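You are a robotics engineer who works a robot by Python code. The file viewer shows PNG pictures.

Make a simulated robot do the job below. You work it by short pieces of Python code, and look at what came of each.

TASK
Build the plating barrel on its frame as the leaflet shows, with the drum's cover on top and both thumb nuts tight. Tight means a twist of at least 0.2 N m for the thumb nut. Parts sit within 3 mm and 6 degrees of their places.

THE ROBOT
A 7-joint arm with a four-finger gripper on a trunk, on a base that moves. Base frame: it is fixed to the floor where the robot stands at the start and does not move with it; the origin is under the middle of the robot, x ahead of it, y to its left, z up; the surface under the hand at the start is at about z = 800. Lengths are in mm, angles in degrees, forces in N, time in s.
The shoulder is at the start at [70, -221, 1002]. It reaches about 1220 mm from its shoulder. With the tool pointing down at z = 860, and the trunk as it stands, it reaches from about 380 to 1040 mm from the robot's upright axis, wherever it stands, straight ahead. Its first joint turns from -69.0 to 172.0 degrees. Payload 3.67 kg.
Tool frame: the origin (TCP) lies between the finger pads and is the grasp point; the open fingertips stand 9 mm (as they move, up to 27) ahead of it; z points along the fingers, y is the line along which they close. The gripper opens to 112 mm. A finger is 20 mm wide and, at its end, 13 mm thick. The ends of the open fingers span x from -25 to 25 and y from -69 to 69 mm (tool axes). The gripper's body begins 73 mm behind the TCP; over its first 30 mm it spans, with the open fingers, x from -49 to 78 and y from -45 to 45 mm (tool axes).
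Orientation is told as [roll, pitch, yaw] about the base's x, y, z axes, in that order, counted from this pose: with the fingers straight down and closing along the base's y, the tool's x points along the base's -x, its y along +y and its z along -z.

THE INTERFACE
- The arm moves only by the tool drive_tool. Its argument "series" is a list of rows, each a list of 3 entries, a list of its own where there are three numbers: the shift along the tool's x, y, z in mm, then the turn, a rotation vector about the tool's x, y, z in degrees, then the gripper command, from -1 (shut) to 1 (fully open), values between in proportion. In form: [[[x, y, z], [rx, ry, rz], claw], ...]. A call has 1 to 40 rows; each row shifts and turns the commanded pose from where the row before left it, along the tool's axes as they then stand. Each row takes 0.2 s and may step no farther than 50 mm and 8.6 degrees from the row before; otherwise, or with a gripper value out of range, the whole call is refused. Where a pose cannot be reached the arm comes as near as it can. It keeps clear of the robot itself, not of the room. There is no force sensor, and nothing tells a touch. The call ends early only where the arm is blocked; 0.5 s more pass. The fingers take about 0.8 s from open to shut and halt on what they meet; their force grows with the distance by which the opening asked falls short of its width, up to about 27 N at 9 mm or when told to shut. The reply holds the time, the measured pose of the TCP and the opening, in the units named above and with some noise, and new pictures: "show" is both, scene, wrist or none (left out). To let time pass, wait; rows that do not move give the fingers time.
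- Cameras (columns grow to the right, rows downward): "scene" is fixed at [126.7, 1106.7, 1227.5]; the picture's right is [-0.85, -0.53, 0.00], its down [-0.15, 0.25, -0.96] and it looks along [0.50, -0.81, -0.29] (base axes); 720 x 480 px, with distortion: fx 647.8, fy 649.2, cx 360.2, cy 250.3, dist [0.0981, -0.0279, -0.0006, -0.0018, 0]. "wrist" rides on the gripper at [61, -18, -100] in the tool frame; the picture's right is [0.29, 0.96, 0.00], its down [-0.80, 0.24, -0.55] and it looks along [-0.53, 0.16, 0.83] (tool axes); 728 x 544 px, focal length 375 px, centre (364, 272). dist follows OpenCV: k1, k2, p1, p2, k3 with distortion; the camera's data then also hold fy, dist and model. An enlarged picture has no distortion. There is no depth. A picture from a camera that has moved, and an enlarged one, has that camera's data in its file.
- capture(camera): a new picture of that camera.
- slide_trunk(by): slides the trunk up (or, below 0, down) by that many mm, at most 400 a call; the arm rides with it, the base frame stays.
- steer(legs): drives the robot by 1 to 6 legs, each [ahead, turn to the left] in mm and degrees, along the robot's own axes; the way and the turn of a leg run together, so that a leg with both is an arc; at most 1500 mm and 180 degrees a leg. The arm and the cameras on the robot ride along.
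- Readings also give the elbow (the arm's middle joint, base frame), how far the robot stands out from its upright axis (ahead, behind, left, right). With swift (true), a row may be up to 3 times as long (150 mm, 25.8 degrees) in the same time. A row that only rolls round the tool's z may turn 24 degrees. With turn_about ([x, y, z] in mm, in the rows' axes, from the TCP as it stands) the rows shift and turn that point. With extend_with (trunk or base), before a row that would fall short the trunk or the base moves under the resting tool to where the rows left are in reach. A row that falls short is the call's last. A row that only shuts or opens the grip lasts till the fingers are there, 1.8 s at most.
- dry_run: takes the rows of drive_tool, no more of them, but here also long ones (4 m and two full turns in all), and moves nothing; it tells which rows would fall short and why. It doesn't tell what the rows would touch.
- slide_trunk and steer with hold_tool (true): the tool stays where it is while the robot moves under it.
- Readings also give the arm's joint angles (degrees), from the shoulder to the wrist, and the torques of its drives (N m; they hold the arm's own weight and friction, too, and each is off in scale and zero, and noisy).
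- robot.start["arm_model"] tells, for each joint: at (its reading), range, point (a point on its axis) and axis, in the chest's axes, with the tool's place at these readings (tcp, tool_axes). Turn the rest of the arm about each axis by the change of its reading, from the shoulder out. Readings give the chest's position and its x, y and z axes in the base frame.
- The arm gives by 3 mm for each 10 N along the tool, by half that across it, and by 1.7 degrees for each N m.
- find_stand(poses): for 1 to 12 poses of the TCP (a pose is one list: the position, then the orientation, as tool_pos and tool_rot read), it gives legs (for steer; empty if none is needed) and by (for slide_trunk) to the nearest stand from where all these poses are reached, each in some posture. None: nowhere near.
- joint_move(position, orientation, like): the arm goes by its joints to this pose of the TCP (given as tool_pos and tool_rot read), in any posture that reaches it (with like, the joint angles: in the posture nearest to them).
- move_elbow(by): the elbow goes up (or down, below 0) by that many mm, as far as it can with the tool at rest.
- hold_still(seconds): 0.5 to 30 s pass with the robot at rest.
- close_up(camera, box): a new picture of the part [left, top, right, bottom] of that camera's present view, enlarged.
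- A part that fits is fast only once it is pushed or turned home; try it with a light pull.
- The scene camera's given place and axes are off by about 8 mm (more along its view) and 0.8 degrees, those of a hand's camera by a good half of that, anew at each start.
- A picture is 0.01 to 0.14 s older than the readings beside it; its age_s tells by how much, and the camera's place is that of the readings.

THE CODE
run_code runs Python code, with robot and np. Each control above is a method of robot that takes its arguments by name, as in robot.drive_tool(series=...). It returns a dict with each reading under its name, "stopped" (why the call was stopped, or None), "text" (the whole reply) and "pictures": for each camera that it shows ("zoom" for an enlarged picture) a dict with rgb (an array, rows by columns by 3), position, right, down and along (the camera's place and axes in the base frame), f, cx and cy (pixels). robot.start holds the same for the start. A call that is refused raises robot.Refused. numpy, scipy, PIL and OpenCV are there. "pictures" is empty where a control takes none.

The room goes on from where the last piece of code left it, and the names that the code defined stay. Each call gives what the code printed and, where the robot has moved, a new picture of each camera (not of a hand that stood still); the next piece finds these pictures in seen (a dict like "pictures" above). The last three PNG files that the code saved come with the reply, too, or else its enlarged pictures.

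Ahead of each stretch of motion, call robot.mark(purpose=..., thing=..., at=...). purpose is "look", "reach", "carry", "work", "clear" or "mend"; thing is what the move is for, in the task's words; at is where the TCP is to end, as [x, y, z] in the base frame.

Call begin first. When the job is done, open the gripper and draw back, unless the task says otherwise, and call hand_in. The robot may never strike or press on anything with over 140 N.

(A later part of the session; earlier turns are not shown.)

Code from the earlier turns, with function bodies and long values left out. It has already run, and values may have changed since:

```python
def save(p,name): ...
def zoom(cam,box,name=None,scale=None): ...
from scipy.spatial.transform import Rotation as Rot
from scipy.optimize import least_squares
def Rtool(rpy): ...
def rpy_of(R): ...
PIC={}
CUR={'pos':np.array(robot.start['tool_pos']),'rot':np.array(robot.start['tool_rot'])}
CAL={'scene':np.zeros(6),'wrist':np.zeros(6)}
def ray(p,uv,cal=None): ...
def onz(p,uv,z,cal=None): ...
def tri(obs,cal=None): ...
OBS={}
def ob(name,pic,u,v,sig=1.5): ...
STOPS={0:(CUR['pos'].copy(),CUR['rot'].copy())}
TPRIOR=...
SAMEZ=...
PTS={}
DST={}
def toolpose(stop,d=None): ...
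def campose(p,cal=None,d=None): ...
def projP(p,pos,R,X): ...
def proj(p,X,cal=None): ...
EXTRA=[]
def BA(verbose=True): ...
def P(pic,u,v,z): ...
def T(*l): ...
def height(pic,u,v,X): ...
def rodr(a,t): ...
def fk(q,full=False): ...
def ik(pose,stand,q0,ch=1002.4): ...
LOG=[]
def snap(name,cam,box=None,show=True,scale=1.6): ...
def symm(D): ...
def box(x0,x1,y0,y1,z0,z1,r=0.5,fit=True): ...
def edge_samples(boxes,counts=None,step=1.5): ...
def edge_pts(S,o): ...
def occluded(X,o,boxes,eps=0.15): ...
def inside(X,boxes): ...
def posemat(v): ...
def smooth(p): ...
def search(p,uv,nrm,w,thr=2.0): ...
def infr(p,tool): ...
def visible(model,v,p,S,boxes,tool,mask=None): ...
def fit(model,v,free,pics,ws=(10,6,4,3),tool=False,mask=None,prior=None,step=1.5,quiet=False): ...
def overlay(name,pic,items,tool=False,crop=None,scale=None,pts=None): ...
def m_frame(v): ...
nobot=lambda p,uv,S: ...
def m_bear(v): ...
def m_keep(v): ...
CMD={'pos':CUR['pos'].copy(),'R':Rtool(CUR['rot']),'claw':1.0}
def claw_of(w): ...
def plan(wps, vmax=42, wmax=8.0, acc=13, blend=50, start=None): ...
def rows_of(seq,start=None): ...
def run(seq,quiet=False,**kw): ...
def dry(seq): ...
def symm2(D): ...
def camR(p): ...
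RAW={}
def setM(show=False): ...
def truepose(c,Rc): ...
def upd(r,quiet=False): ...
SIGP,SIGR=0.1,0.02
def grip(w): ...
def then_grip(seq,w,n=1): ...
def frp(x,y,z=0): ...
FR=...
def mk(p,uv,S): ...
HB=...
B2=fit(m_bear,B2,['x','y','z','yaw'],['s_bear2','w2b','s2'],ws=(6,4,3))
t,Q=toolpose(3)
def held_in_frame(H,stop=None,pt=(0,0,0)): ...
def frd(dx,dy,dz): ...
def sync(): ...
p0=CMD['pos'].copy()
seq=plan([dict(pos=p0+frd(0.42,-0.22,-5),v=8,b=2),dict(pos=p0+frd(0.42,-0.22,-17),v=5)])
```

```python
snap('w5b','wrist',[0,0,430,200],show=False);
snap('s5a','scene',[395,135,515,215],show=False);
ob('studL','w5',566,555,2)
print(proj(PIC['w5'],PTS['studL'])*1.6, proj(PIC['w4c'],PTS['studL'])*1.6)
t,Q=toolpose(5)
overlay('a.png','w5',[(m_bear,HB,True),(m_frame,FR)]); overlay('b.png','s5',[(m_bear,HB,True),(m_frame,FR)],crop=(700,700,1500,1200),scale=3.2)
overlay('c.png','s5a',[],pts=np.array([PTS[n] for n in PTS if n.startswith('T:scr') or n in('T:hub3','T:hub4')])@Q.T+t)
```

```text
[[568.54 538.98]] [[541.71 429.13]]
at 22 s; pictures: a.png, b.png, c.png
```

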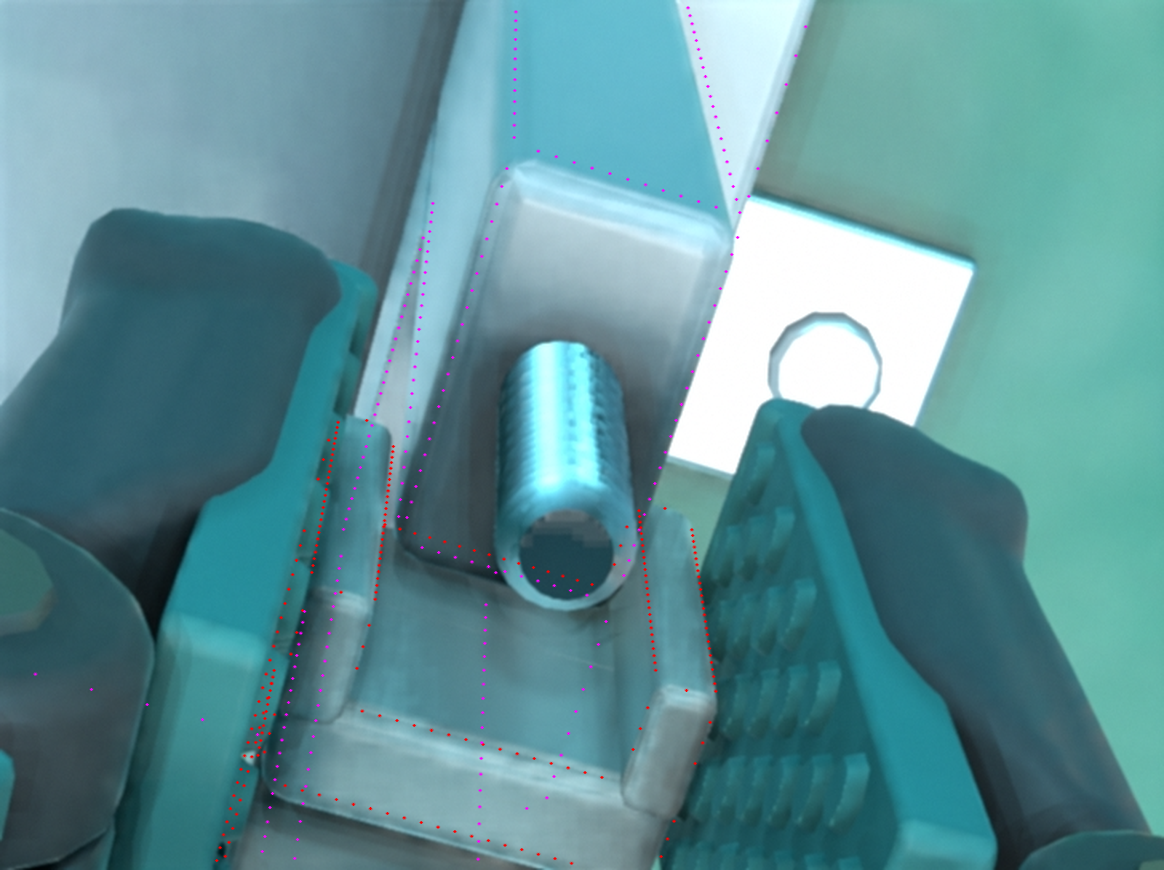

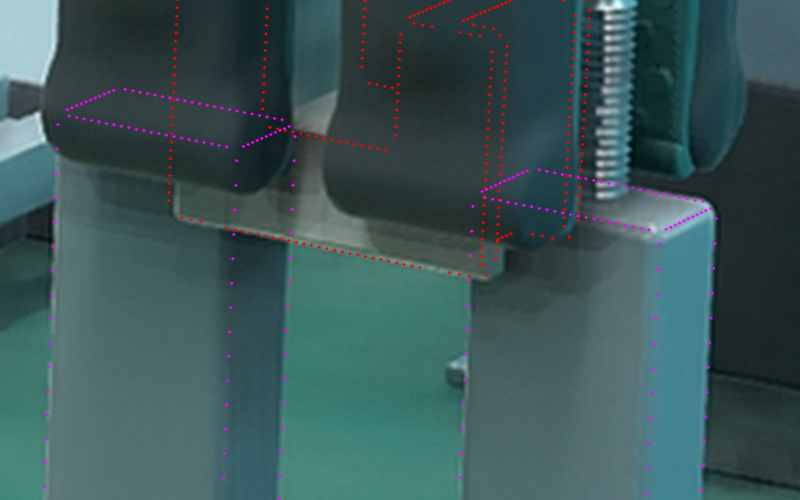

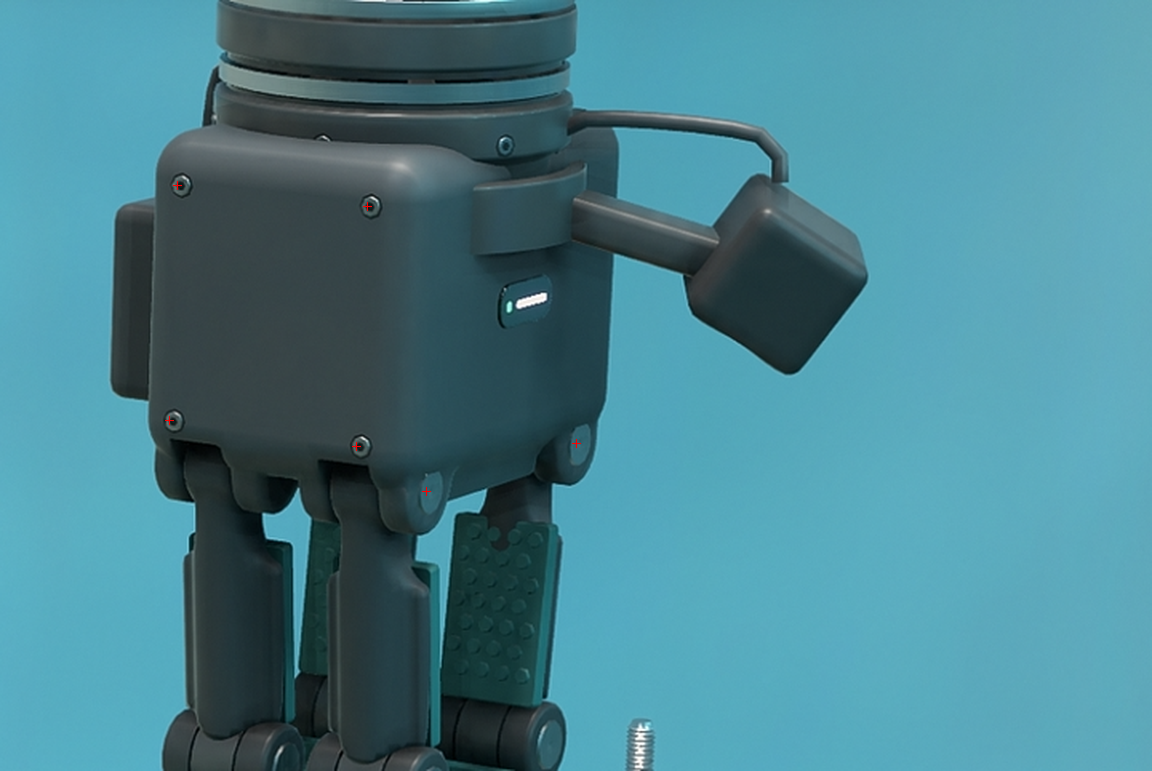

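```python
p0=CMD['pos'].copy()
seq=plan([dict(pos=p0+frd(-0.4,0.2,-8),v=12,b=3),dict(pos=p0+frd(-0.4,0.2,-48),v=16,b=0),dict(pos=p0+frd(-0.4,0.2,-55.6),v=6)])
r=run(seq)
print(held_in_frame(HB))
snap('w6','wrist',[250,80,490,310]); snap('s6','scene',[375,220,495,300])
```

```text
stop 6 t 23.4 pos [579.93  72.85 879.53] rot [-0.15 -0.07 -4.98] read [578.8, 73.3, 880.8] open 18.5 
  q [157.3  32.4  10.  120.9 -47.1 -49.3  36.9] tq [ 28.12 -16.83   8.32 -10.83  -0.05  -0.28   0.19] chest z 1001.1
  rows 6 err pos [ 1.14 -0.44 -0.48] err rot [-0.16 -0.06  0.07] None
(array([ 0.8 , 79.56, 46.34]), array([   0.15,    0.24, -179.94]))
at 23 s; pictures: scene, wrist, w6.png, s6.png
```

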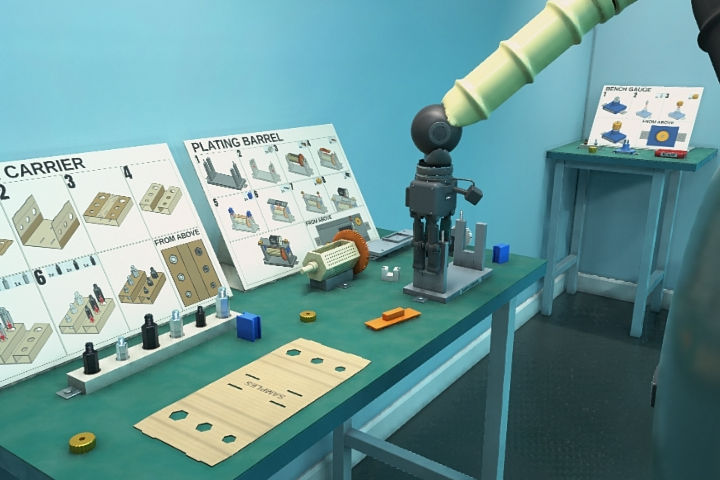

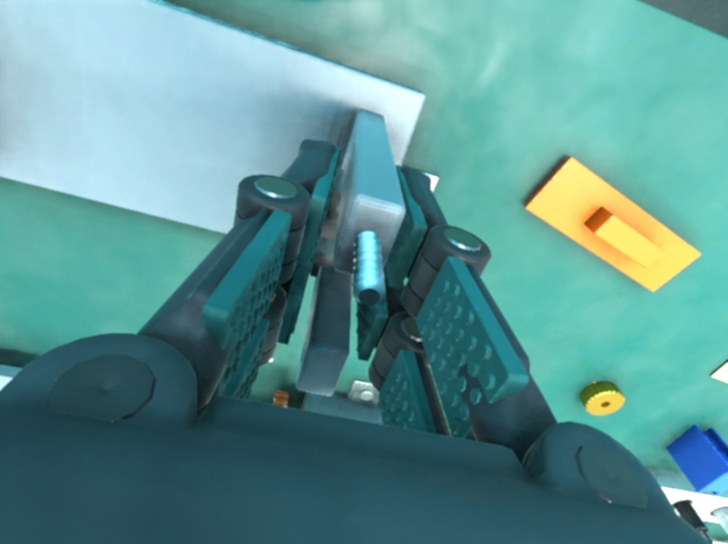

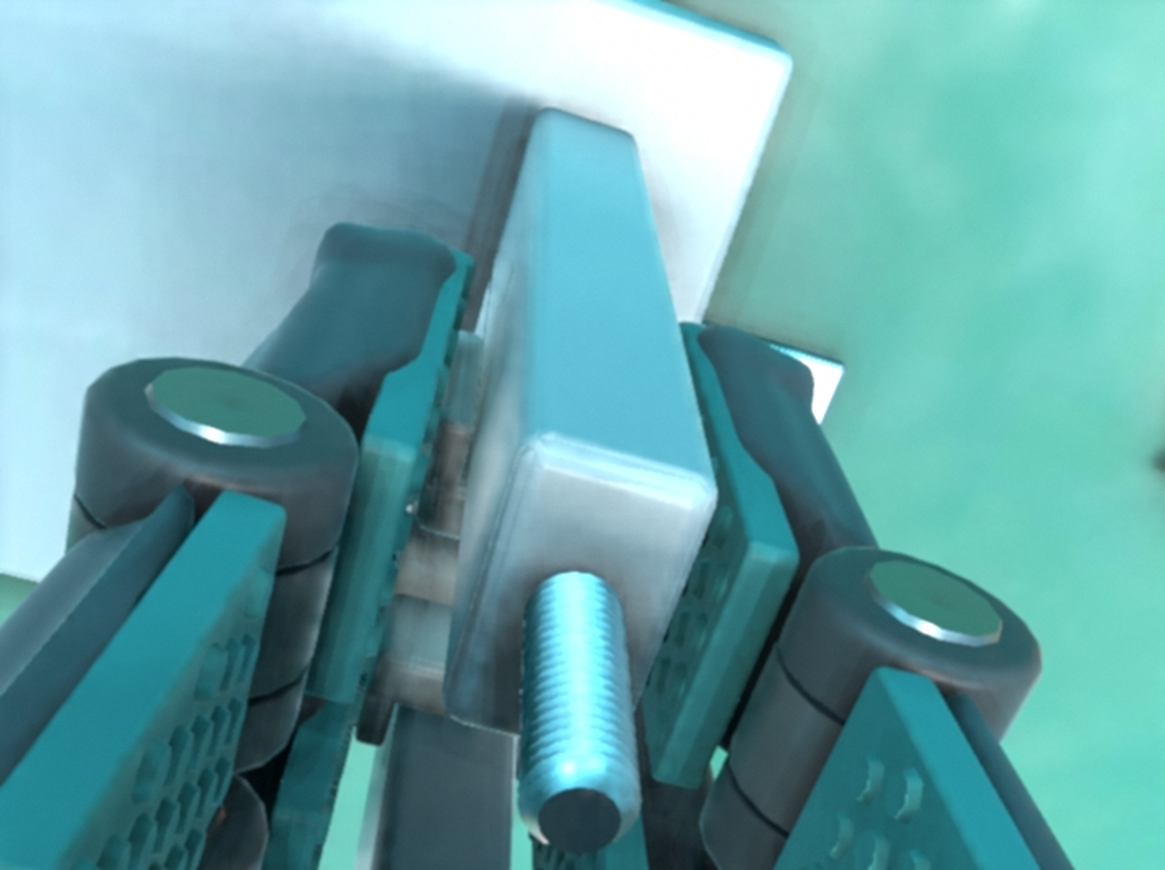

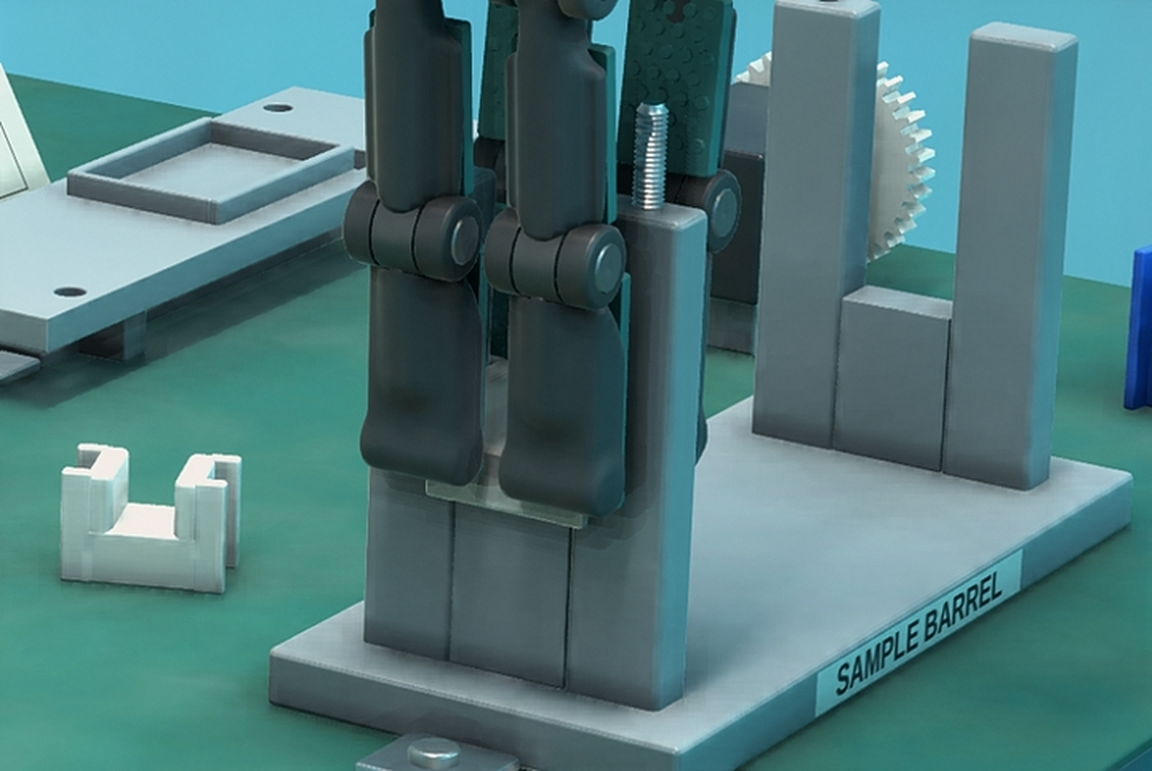

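```python
import inspect
def stop_prior(s):
    t,rot,c,Rc=RAW[s]; tp,rp=STOPS[s]
    return np.concatenate([(t-tp)/2,np.degrees(Rot.from_matrix(Rtool(rot)@Rtool(rp).T).as_rotvec())*0.4])
def BA(verbose=False):
    names=[n for n in OBS if n.startswith('T:') or len({(PIC[o[0]]['cam'],PIC[o[0]]['stop'] if PIC[o[0]]['cam']=='wrist' else 0) for o in OBS[n]})>1]
    stops=sorted({PIC[o[0]]['stop'] for n in names for o in OBS[n] if PIC[o[0]]['cam']=='wrist' or n.startswith('T:')})
    for n in names:
        if n not in PTS:
            PTS[n]=np.array(TPRIOR[n][0],float) if n.startswith('T:') else tri([(PIC[p],uv) for p,uv,s in OBS[n]])[0]
    sp={s:stop_prior(s) for s in stops}
    x0=np.concatenate([CAL['scene'],CAL['wrist']]+[DST.get(s,np.zeros(6)) for s in stops]+[PTS[n] for n in names])
    pics=sorted({o[0] for n in names for o in OBS[n]})
    bypic={pn:[(i,n,o) for i,n in enumerate(names) for o in OBS[n] if o[0]==pn] for pn in pics}
    def unpack(x):
        cal={'scene':x[:6],'wrist':x[6:12]}; ds={s:x[12+6*i:18+6*i] for i,s in enumerate(stops)}
        P=x[12+6*len(stops):].reshape(-1,3); return cal,ds,P
    def res(x,lab=None):
        cal,ds,P=unpack(x); r=[]
        for pn in pics:
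            p=PIC[pn]; d=ds.get(p['stop'],np.zeros(6)); pos,R=campose(p,cal,d)
            L=bypic[pn]; X=P[[l[0] for l in L]].copy()
            tm=np.array([l[1].startswith('T:') for l in L])
            if tm.any():
                t,Q=toolpose(p['stop'],d); X[tm]=X[tm]@Q.T+t
            e=(projP(p,pos,R,X)-np.array([l[2][1] for l in L]))/np.array([l[2][2] for l in L])[:,None]
            r.append(e.ravel())
            if lab is not None:
                for l,ee in zip(L,e): lab.append((l[1],pn,ee))
        r.append(cal['scene']/[8,8,12,.8,.8,.8]); r.append(cal['wrist']/[4,4,6,.45,.45,.45])
        for s in stops: r.append((ds[s]-sp[s])/([SIGP]*3+[SIGR]*3))
        D={n:P[i] for i,n in enumerate(names)}
        for n in names:
            if n.startswith('T:'): r.append((D[n]-TPRIOR[n][0])/TPRIOR[n][1])
        for g,s in SAMEZ:
            z=np.array([D[n][2] for n in g if n in D])
            if len(z)>1: r.append((z-z.mean())/s)
        for f in EXTRA: r.append(np.atleast_1d(f(D)))
        return np.concatenate(r)
    sol=least_squares(res,x0,loss='soft_l1',f_scale=2.0,x_scale='jac',max_nfev=15)
    cal,ds,P=unpack(sol.x); CAL.update({k:v.copy() for k,v in cal.items()}); DST.update({k:v.copy() for k,v in ds.items()})
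    for i,n in enumerate(names): PTS[n]=P[i].copy()
    sd=np.sqrt(np.diag(np.linalg.pinv(sol.jac.T@sol.jac))); lab=[]; r=res(sol.x,lab)
    print('rms',round(float(np.sqrt(np.mean(r**2))),2),'scene',CAL['scene'],'wrist',CAL['wrist'],sd[6:12])
    for l in lab:
        if np.abs(l[2]).max()>2.5: print('  big',l)
    if verbose:
        for s in stops: print('stop',s,DST[s],'prior',sp[s])
for n,l in {'T:scr1':[('s5a',181,185)],'T:scr2':[('s5a',371,206)],'T:scr3':[('s5a',174,420)],'T:scr4':[('s5a',361,446)],'T:hub3':[('s5a',431,492)],'T:hub4':[('s5a',580,443)],'tabL':[('w5',826,369,2)],
            'studL':[('w6',580,818,2)],'card3':[('w2',639,104,1)]}.items():
    for o in l: ob(n,*o)
SIGP,SIGR=0.35,0.04
setM(True); BA(True)
for n in ['studL','studR','nut1','nut2','tabL','dh1','dh3']: print(n,PTS[n])
FPICS=['s_frame1','s_frame2','w0_frame','w0_bear','w4b']
FR=fit(m_frame,FR,['x','y','z','yaw','bw','bl','sp','t','sw','uw','H','hs'],FPICS,ws=(6,4,3),mask=nobot)
B1=dict(HB,x=680.8,y=33.8,z=800.3,roll=0,pitch=0,yaw=17)
B1=fit(m_bear,B1,['x','y','z','yaw'],['s_drum','s_cover','w0_bear'],ws=(10,6,4,3))
print('shaft L end',T(('s_drum',113,493),('w0_drum',1110,693)))
print('hex corners',T(('s_drum',298,324),('w0_drum',990,649)),T(('s_drum',354,476),('w0_drum',1013,486)),T(('s_drum',172,305),('w0_drum',911,781)),T(('s_drum',612,209),('w0_drum',399,420)),T(('s_drum',672,344),('w0_drum',438,269)))
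```

```text
M [ 60.01 -17.97 -99.26] [0.5  0.54 0.58] 7 [0.06 0.06 0.07]
rms 0.42 scene [ 4.32 -4.72 -2.78 -0.09  1.2  -0.21] wrist [ 4.63  1.92 -1.03 -0.07  0.29 -0.01] [0.19 0.61 0.9  0.07 0.06 0.05]
stop 0 [-0.03  0.03 -0.03 -0.02 -0.03  0.  ] prior [ 0.08  0.27 -0.06 -0.03 -0.04  0.02]
stop 1 [-0.51 -0.71  0.34  0.01  0.    0.01] prior [-0.05 -0.57  0.24  0.   -0.02  0.02]
stop 2 [ 0.14 -0.14  0.12  0.02  0.    0.05] prior [-0.04 -0.13  0.12  0.01  0.02  0.04]
stop 4 [ 0.07  0.27 -0.56 -0.05  0.04 -0.04] prior [-0.17  0.05 -0.08 -0.03  0.03 -0.05]
stop 5 [-0.63  0.01 -0.18  0.   -0.   -0.01] prior [-0.61  0.06 -0.32 -0.01  0.01 -0.01]
stop 6 [-0.43  0.42  0.77  0.05  0.02 -0.01] prior [-0.55  0.19  0.64  0.05  0.02 -0.  ]
studL [557.76  75.25 927.83]
studR [589.03 -88.08 927.63]
nut1 [705.03 282.97 810.98]
nut2 [713.57 705.82 810.99]
tabL [582.67 104.93 805.37]
dh1 [754.97 155.31 868.57]
dh3 [747.68  71.77 868.57]
{'x': 573.08, 'y': -6.49, 'z': 799.18, 'yaw': -5.0, 'bw': 89.85, 'bl': 199.95, 'sp': 80.06, 't': 11.57, 'sw': 24.66, 'uw': 64.91, 'H': 108.59, 'hs': 46.64} n [620, 619, 312, 118, 85] med 0.4
{'x': 681.15, 'y': 33.93, 'z': 800.52, 'yaw': 17.09} n [188, 188, 179] med 0.5
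shaft L end (array([776.24, 199.81, 848.11]), [0.11, 0.11])
hex corners (array([759.42, 163.46, 875.39]), [0.97, 0.97]) (array([743.85, 166.63, 847.93]), [0.11, 0.11]) (array([788.45, 162.68, 873.67]), [0.14, 0.14]) (array([749.85,  61.36, 873.82]), [0.1, 0.1]) (array([734.49,  63.44, 848.25]), [0.26, 0.26])
at 23 s; pictures: none, as the robot has not moved
```

```python
def upd(r,quiet=False):
    c=robot.capture(camera='wrist')['pictures']['wrist']; s=max(STOPS)+1
    RAW[s]=(np.array(r['tool_pos'],float),np.array(r['tool_rot'],float),c['position'].copy(),camR(c))
    STOPS[s]=truepose(*RAW[s][2:]); DST[s]=stop_prior(s); CUR['stop']=s; refresh()
    CUR['open']=r['opening']; OPEN[s]=r['opening']; CUR['q']=np.array(r['joint angles']); CUR['tq']=np.array(r['joint torques']); CUR['r']=r
    LOG.append({k:v for k,v in r.items() if k not in('pictures','text')})
    if not quiet: print('stop',s,'t',r['time'],'pos',CUR['pos'],'rot',CUR['rot'],'open',r['opening'],'\n  q',CUR['q'],'tq',CUR['tq'],'chest z',r['chest position'][2])
def refresh():
    t,Q=toolpose(CUR['stop']); CUR['pos']=t; CUR['rot']=rpy_of(Q)
OPEN={0:112,1:112,2:43.5,3:19,4:19,5:19,6:19}
refresh(); print(CUR['pos'],CMD['pos'])
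p0=CMD['pos'].copy()
robot.mark(purpose='clear',thing='first white bearing',at=[p0[0],p0[1],970])
seq=grip(36); st=dict(pos=p0,R=CMD['R'],claw=claw_of(36))
r=run(seq)
robot.mark(purpose='reach',thing='second white bearing',at=[681.15,33.9,835])
seq=plan([dict(pos=[p0[0],p0[1],985],b=25),dict(pos=[681.15,33.9,975],rot=[0,0,17.1],w=40,b=45),dict(pos=[681.15,33.9,868],v=30)])
for q in seq: print(q[0],end=' ')
r=run(seq)
snap('w7','wrist',[250,80,490,310]); snap('s7','scene',[360,215,480,295])
```

```text
[579.48  73.33 880.29] [578.79  73.3  880.  ]
stop 7 t 24.2 pos [579.58  73.32 877.67] rot [-0.01 -0.12 -4.97] open 35.6 
  q [157.2  32.4   9.9 121.  -47.2 -48.9  37. ] tq [ 29.8  -16.55   9.73 -12.49   0.36  -0.29   0.1 ] chest z 1001.1
  rows 1 err pos [ 0.79  0.02 -2.34] err rot [-0.02 -0.12  0.08] None
[578.79  73.3  885.83] [578.79  73.3  903.3 ] [578.79  73.3  932.42] [580.31  72.71 971.01] [606.21  62.74 982.32] [641.18  49.28 978.88] [666.65  39.48 968.81] [679.37  34.59 946.83] [681.15  33.9  918.58] [681.15  33.9  891.3 ] [681.15  33.9  873.82] [681.15  33.9  868.  ] stop 8 t 27.1 pos [682.3   34.58 866.71] rot [ 0.13 -0.1  16.9 ] open 39.5 
  q [146.2  36.7  16.9 105.8 -49.9 -56.2  10.8] tq [ 35.89 -17.47  12.44 -12.72   0.08  -0.27   0.05] chest z 1002.0
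  rows 12 err pos [ 1.15  0.68 -1.29] err rot [ 0.15 -0.06 -0.2 ] None
at 27 s; pictures: scene, wrist, w7.png, s7.png
```

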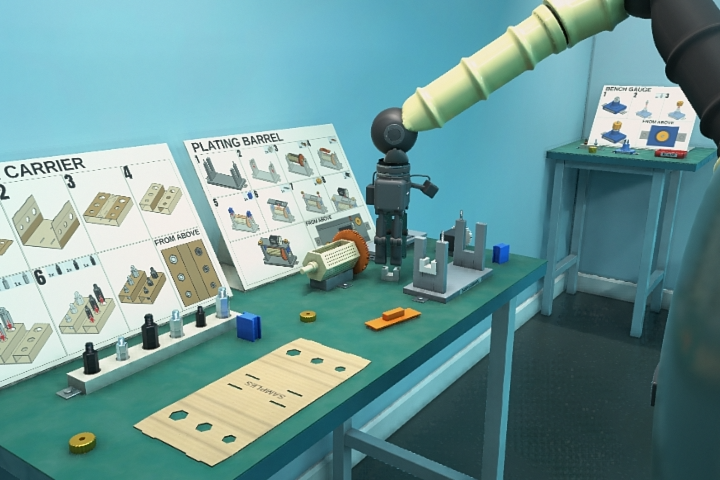

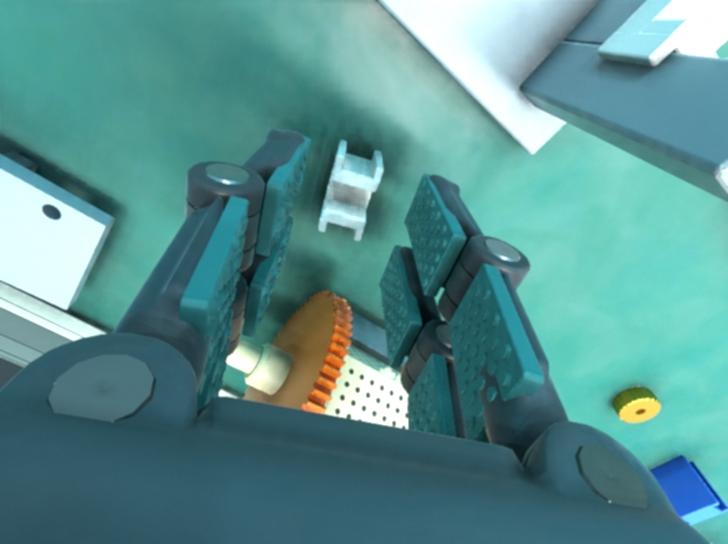

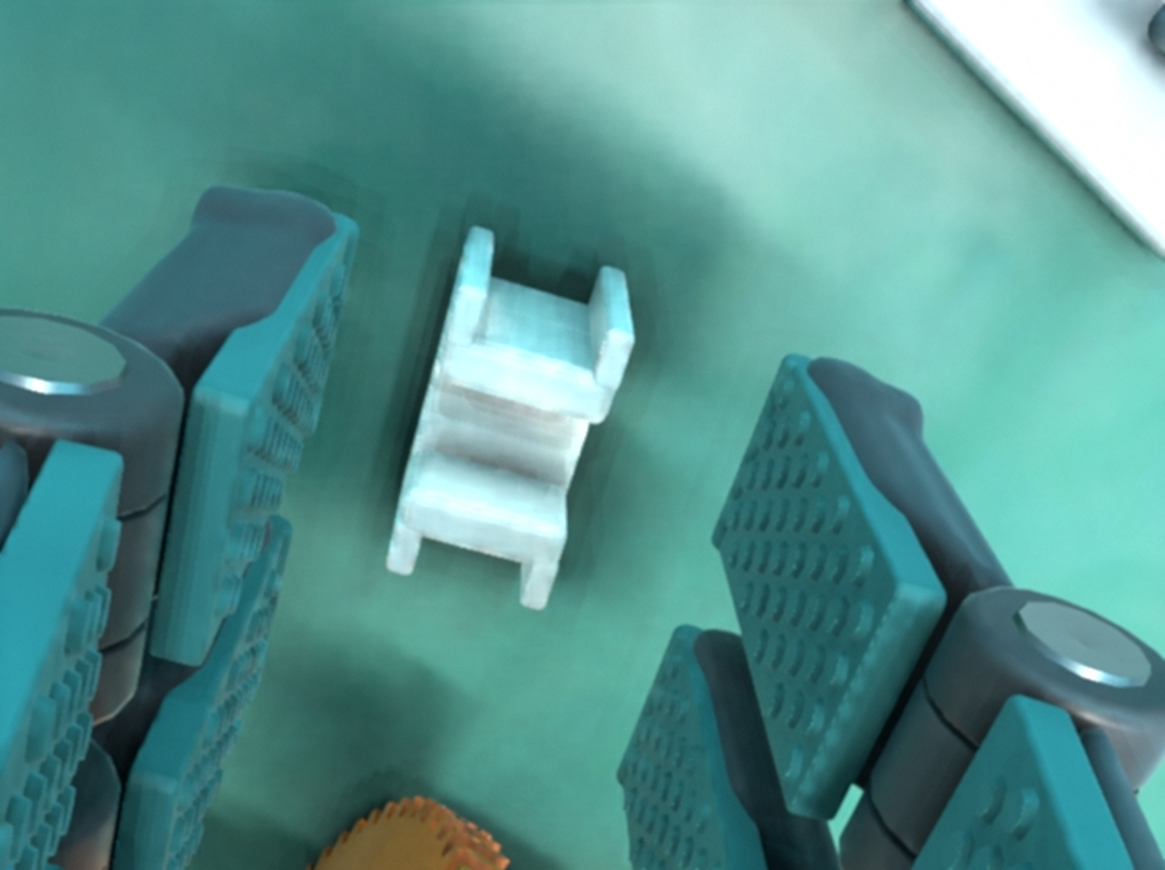

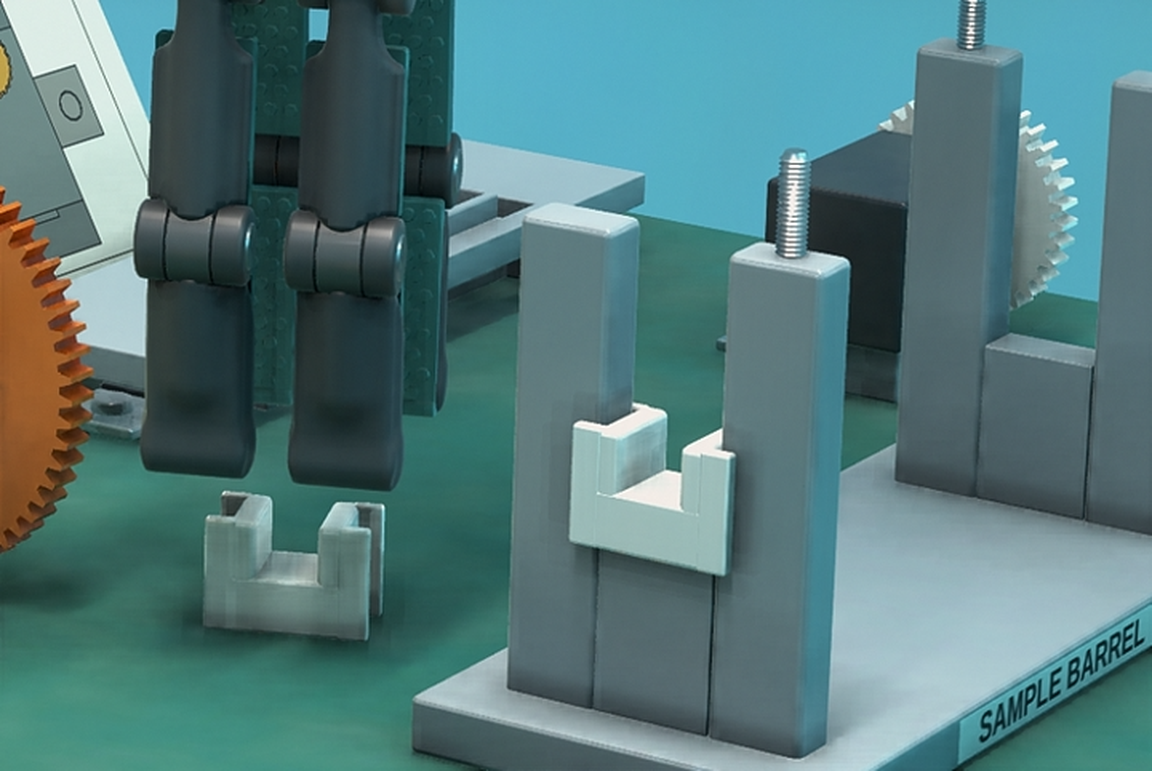

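```python
CMD['pos']=CMD['pos']+np.array([0.91,0.12,-1.6])
print('err',CUR['pos']-CMD['pos'])
snap('w7a','wrist',[560,340,728,470],show=False); snap('w7b','wrist',[0,130,160,320],show=False); snap('w7c','wrist',[370,0,728,200],show=False)
Bw=fit(m_bear,B1,['x','y','yaw'],['w7'],ws=(10,6,4,3))
Bs=fit(m_bear,B1,['x','y','z','yaw'],['w7','s7'],ws=(10,6,4,3))
BL=dict(B1,x=frp(0,80)[0],y=frp(0,80)[1],z=FR['z']+FR['hs'],yaw=FR['yaw'])
BL=fit(m_bear,BL,['x','y','z'],['s7','w7c'],ws=(6,4,3),mask=lambda p,uv,S:(S[:,1]>5) if p['cam']=='scene' else S[:,0]>-20)
print(posemat(FR)[1].T@(posemat(BL)[0]-posemat(FR)[0]))
tg=np.array([Bs['x'],Bs['y'],835.0])
seq=plan([dict(pos=tg+[0,0,16],rot=[0,0,Bs['yaw']],w=36,b=8),dict(pos=tg,v=14,w=32)])
r=run(then_grip(seq,0))
```

```text
err [0.24 0.56 0.31]
{'x': 681.92, 'y': 34.07, 'yaw': 17.19} n [199] med 0.55
{'x': 681.44, 'y': 33.82, 'z': 800.52, 'yaw': 17.4} n [192, 188] med 0.66
{'x': 580.16, 'y': 73.55, 'z': 846.53} n [98, 53] med 0.55
[ 0.09 80.35 47.35]
stop 9 t 28.8 pos [681.69  33.81 835.52] rot [ 0.12 -0.16 17.37] open 19.4 
  q [144.   36.4  16.1 106.3 -50.9 -53.1  10.8] tq [ 36.78 -17.79  11.86 -11.83   0.27  -0.26   0.14] chest z 1002.0
  rows 5 err pos [ 0.25 -0.01  0.52] err rot [ 0.16 -0.11 -0.03] None
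at 29 s; pictures: scene, wrist, 114_zoom.png, 115_zoom.png, 116_zoom.png
```

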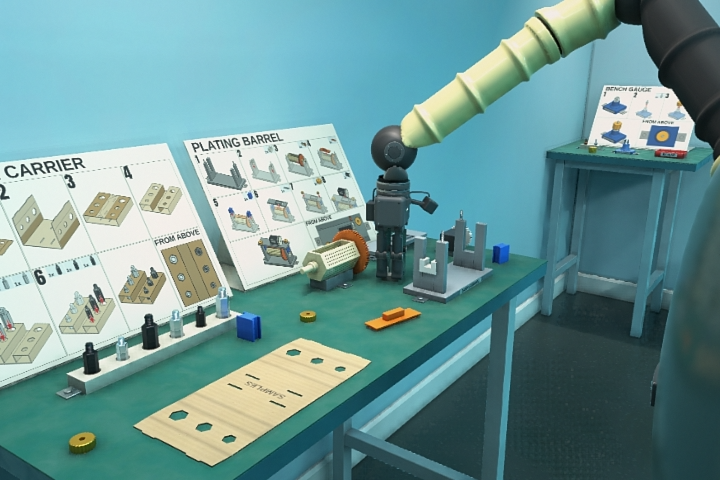

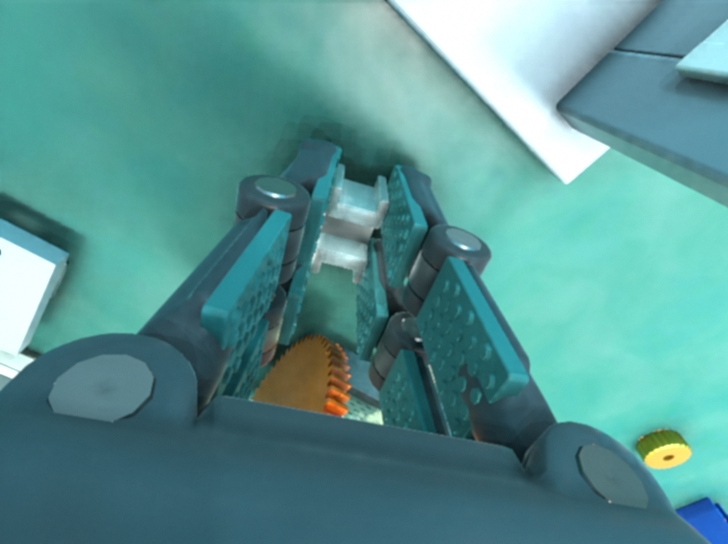

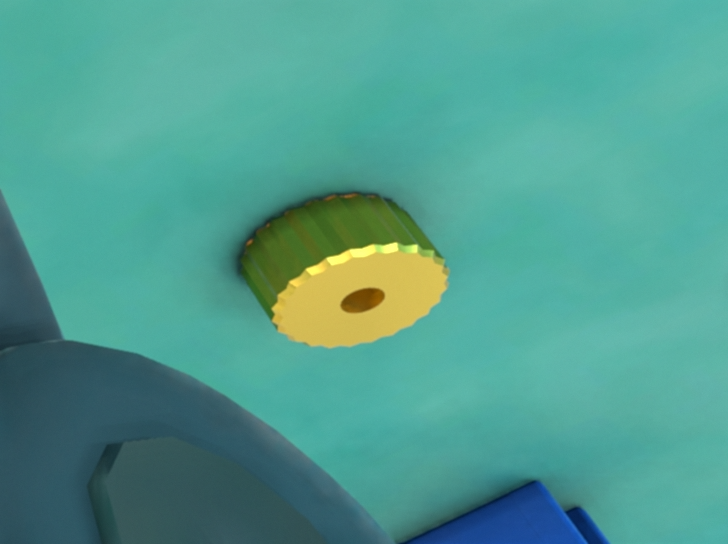

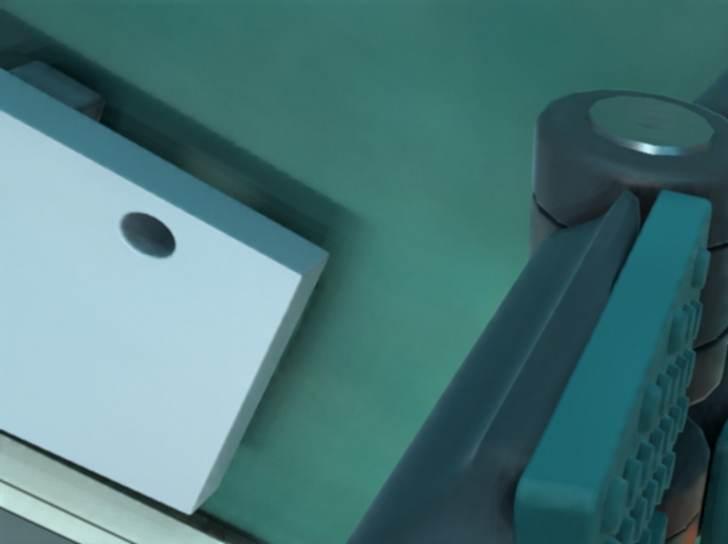

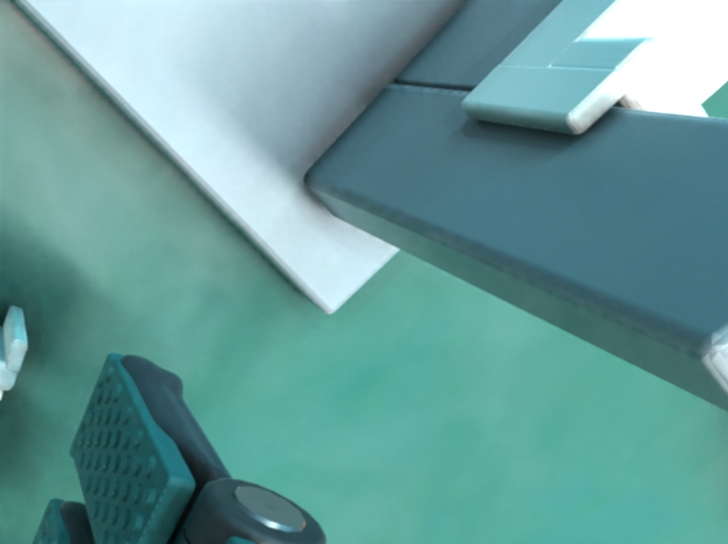

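```python
def gboxes(w):
    hy=w/2+13.3; hz=-78.2+np.sqrt(55.85**2-(hy-28)**2); B=[box(-50,29,-46,46,-146,-66)]
    for s in (1,-1):
        def yy(a,b): return sorted([s*a,s*b])
        B.append(box(-27,27,*yy(w/2-1.2,w/2+15),hz,hz+51)); B.append(box(-28,28,*yy(hy-11.5,hy+11.5),hz-11.5,hz+11.5))
        for t in np.linspace(0,1,6):
            y=28+(hy-28)*t; z=-78+(hz+78)*t; B.append(box(-27,27,*yy(y-16,y+11),z-7,z+7))
    return B
HELD=[]
_vis0=visible
def visible(model,v,p,S,boxes,tool,mask=None):
    uv,nr,vis,both=_vis0(model,v,p,S,boxes,tool,mask)
    if not tool:
        t,Q=toolpose(p['stop']); h,Rh=posemat(v); pos,R=campose(p)
        X=((S[:,:3]@Rh.T+h)-t)@Q; o=Q.T@(pos-t)
        vis&=~occluded(X,o,gboxes(OPEN.get(p['stop'],112)),eps=0)
        for hm,hv in p.get('held',[]):
            a,A=posemat(hv); vis&=~occluded((X-a)@A,A.T@(o-a),hm(hv),eps=-0.5)
    return uv,nr,vis,both
_snap2=snap
def snap(name,cam,box=None,show=True,scale=1.6):
    p=_snap2(name,cam,box,show,scale); p['held']=list(HELD); return p
def localize(pics,model=None,v=None,mask=nobot,ws=(8,5,3),pr=0.5):
    model=model or m_frame; v=v or FR
    u=fit(model,v,['x','y','z'],pics,ws=ws,mask=mask,prior={'x':pr,'y':pr,'z':pr},quiet=True)
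    d=np.array([v[k]-u[k] for k in 'xyz']); s=PIC[pics[0]]['stop']; DST[s]=DST[s].copy(); DST[s][:3]+=d; refresh()
    print('localize shift',d,'pos',CUR['pos'],'err',CUR['pos']-CMD['pos'])
SR=frp(0,-FR['sp'])
p0=CMD['pos'].copy()
seq=plan([dict(pos=[p0[0],p0[1],985],b=55),dict(pos=[SR[0],SR[1],990],rot=[0,0,FR['yaw']],b=22),dict(pos=[SR[0],SR[1],949],v=16)])
for q in seq: print(q[0],end=' ')
robot.mark(purpose='carry',thing='second white bearing',at=[SR[0],SR[1],881])
r=run(seq)
HB2=dict(HB,x=0,y=-0.2,z=34.3,pitch=0); HELD[:]=[(m_bear,HB2)]
snap('w10','wrist',[250,80,490,310]); snap('w10c','wrist',[310,110,430,230],show=False); snap('w10b','wrist',[330,20,728,320],show=False);snap('s10','scene',[410,180,530,260])
```

```text
[681.44  33.82 840.63] [681.44  33.82 857.54] [681.44  33.82 885.71] [681.44  33.82 923.57] [676.87  29.07 961.68] [655.84   7.18 984.32] [628.89 -20.88 987.28] [602.1  -48.77 988.44] [581.06 -70.67 989.35] [569.04 -83.19 982.95] [566.11 -86.24 968.95] [566.1  -86.25 954.63] [566.1  -86.25 949.  ] stop 10 t 32.6 pos [564.89 -86.29 949.48] rot [ 0.    0.26 -4.79] open 19.4 
  q [168.3  57.6  11.  113.6 -61.3 -75.8  31.3] tq [ 23.83 -32.33  15.3  -10.41   0.21  -0.26   0.19] chest z 1001.4
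  rows 13 err pos [-1.21 -0.04  0.48] err rot [0.03 0.26 0.21] None
at 33 s; pictures: scene, wrist, w10.png, s10.png
```

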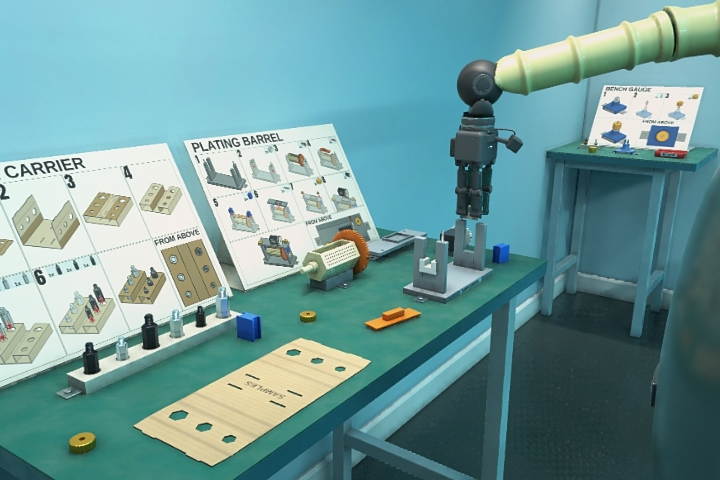

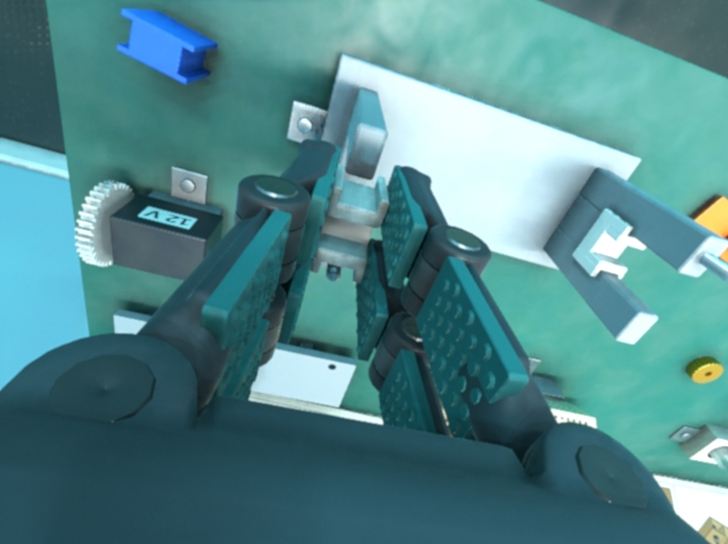

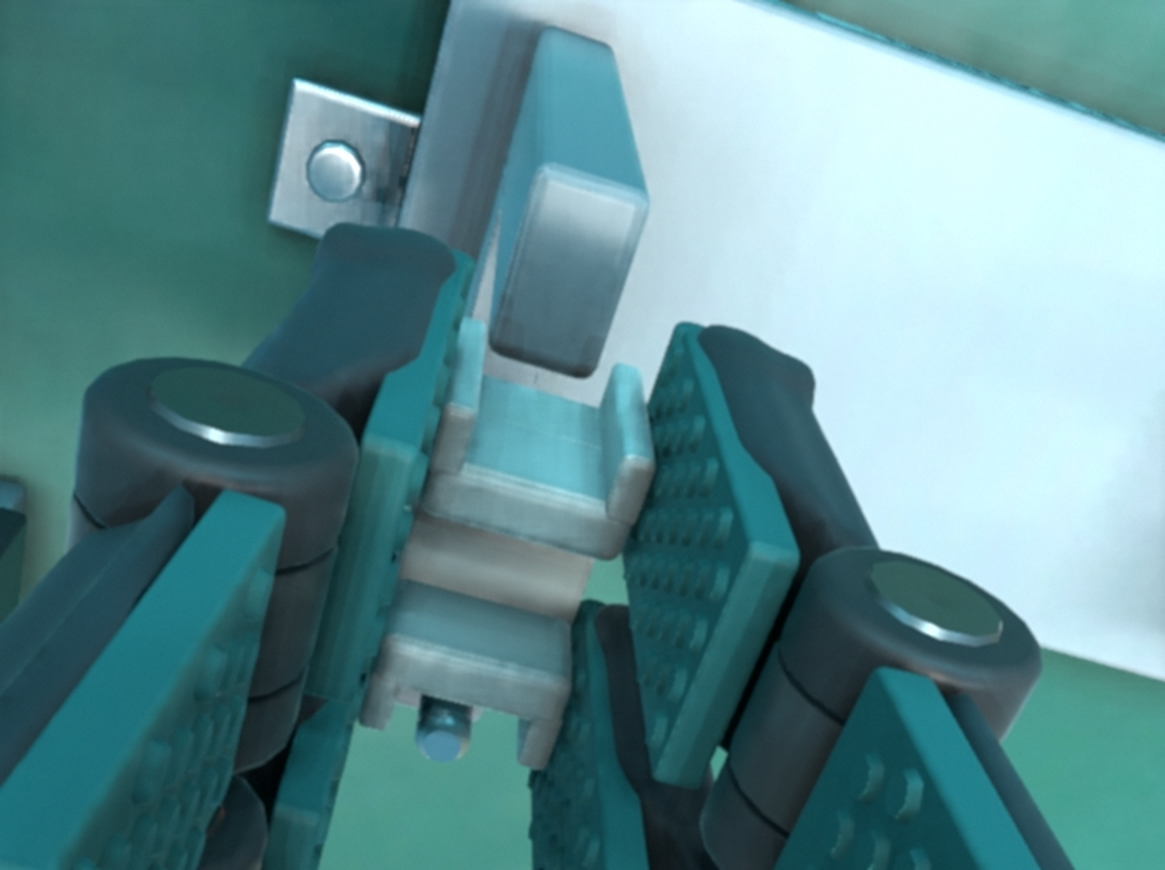

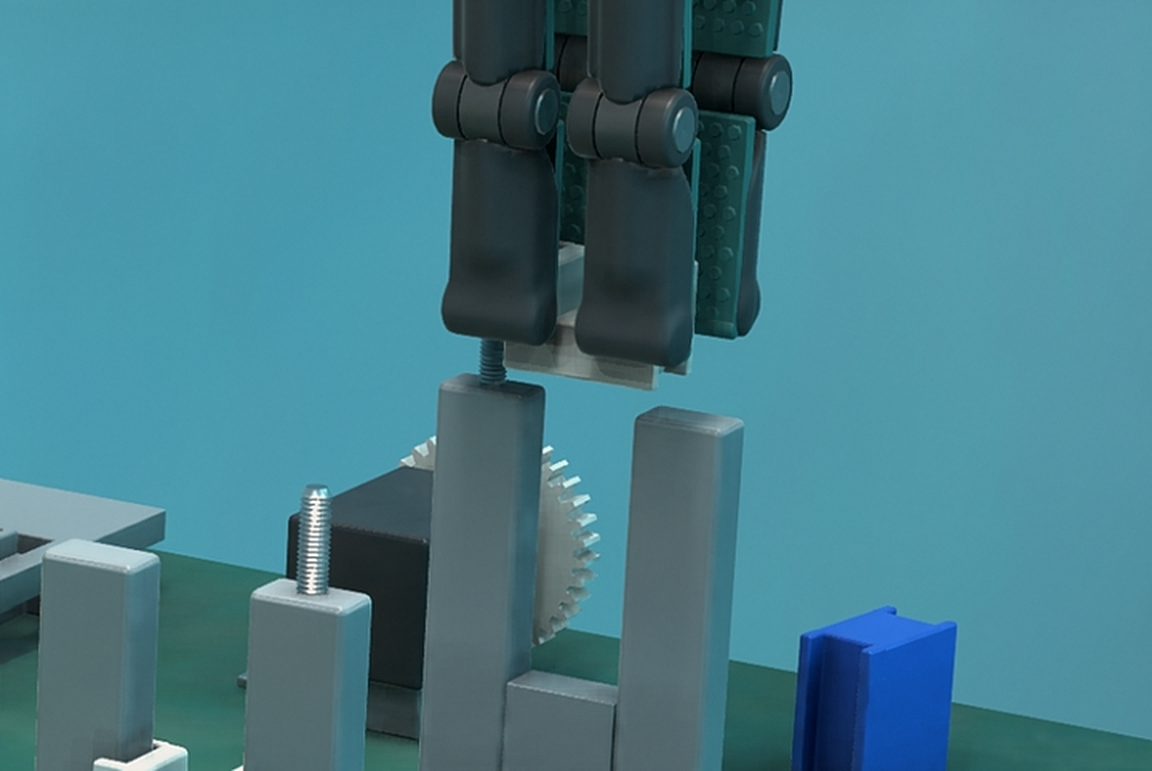

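```python
snap('w10k','wrist',[105,0,235,97],show=False); snap('w10m','wrist',[60,150,260,300],show=False); snap('w10r','wrist',[100,290,380,420],show=False)
localize(['w10','w10c','w10b'])
HB2=fit(m_bear,dict(HB2,x=1),['x','y','z'],['w10','w10c','s10'],ws=(10,6,4,3),tool=True,mask=mk,step=0.7)
print(held_in_frame(HB2))
overlay('a.png','w10c',[(m_bear,HB2,True),(m_frame,FR)]); overlay('b.png','s10',[(m_bear,HB2,True),(m_frame,FR)],crop=(800,500,1600,1000),scale=3.2)
```

```text
localize shift [ 0.66  0.11 -0.2 ] pos [565.55 -86.18 949.28] err [-0.55  0.07  0.28]
{'x': 0.25, 'y': -0.11, 'z': 35.04} n [265, 172, 51] med 0.53
(array([ -0.96, -80.15, 115.05]), array([  -0.  ,   -0.26, -179.79]))
at 33 s; pictures: a.png, b.png
```

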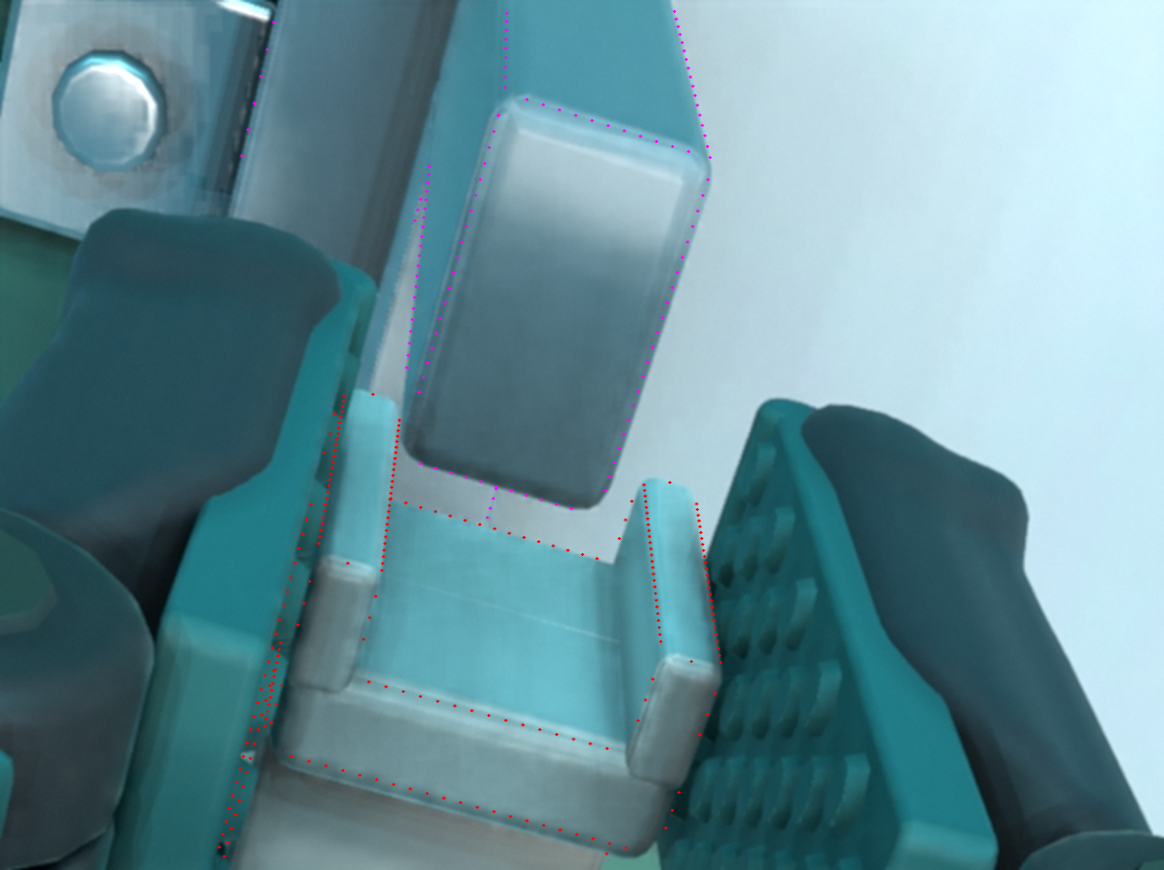

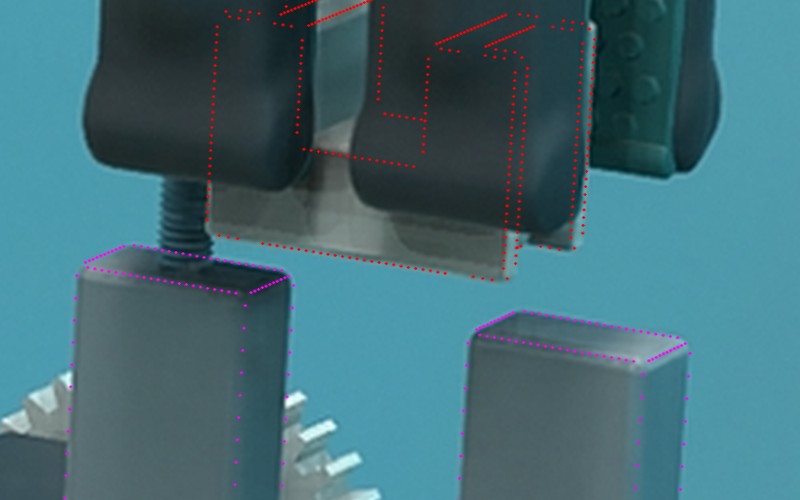

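```python
p0=CMD['pos'].copy()
seq=plan([dict(pos=p0+frd(0.7,0.05,-3),v=6,b=1.5),dict(pos=p0+frd(0.7,0.05,-13),v=5)])
r=run(seq)
snap('w11c','wrist',[310,110,430,230]); snap('w11b','wrist',[330,20,728,320],show=False)
localize(['w11c','w11b']); h=held_in_frame(HB2); print(h)
if abs(CUR['pos'][2]-CMD['pos'][2])<1.2:
    p0=CMD['pos'].copy(); dz=h[0][2]-47.3+0.8; cx,cy=-0.6*h[0][0],-0.6*(h[0][1]+80.06)
    seq=plan([dict(pos=p0+frd(cx,cy,-8),v=12,b=3),dict(pos=p0+frd(cx,cy,-dz+7),v=16,b=0),dict(pos=p0+frd(cx,cy,-dz),v=6)])
    r=run(seq); print(held_in_frame(HB2))
    snap('s12','scene',[410,205,530,285])
```

```text
stop 11 t 33.6 pos [566.25 -84.87 935.91] rot [-0.    0.22 -4.81] open 19.4 
  q [167.5  57.6  10.5 114.1 -62.  -74.5  31.6] tq [ 24.39 -32.53  15.83 -10.48   0.44  -0.35   0.1 ] chest z 1001.4
  rows 3 err pos [-0.55  1.39 -0.09] err rot [0.02 0.22 0.19] None
localize shift [ 0.05 -0.81  0.75] pos [566.3  -85.68 936.66] err [-0.5   0.58  0.66]
(array([ -0.24, -79.59, 102.44]), array([   0.  ,   -0.22, -179.81]))
stop 12 t 35.1 pos [567.32 -85.27 881.08] rot [-0.09  0.18 -4.88] open 19.4 
  q [163.6  58.4   9.  115.7 -65.5 -69.5  33.1] tq [ 23.72 -31.79  15.07  -9.51   0.4    0.22   0.1 ] chest z 1002.0
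  rows 6 err pos [0.4  1.28 1.02] err rot [-0.08  0.19  0.11] None
(array([  0.77, -79.16,  46.86]), array([   0.09,   -0.18, -179.89]))
at 35 s; pictures: scene, wrist, w11c.png, s12.png
```

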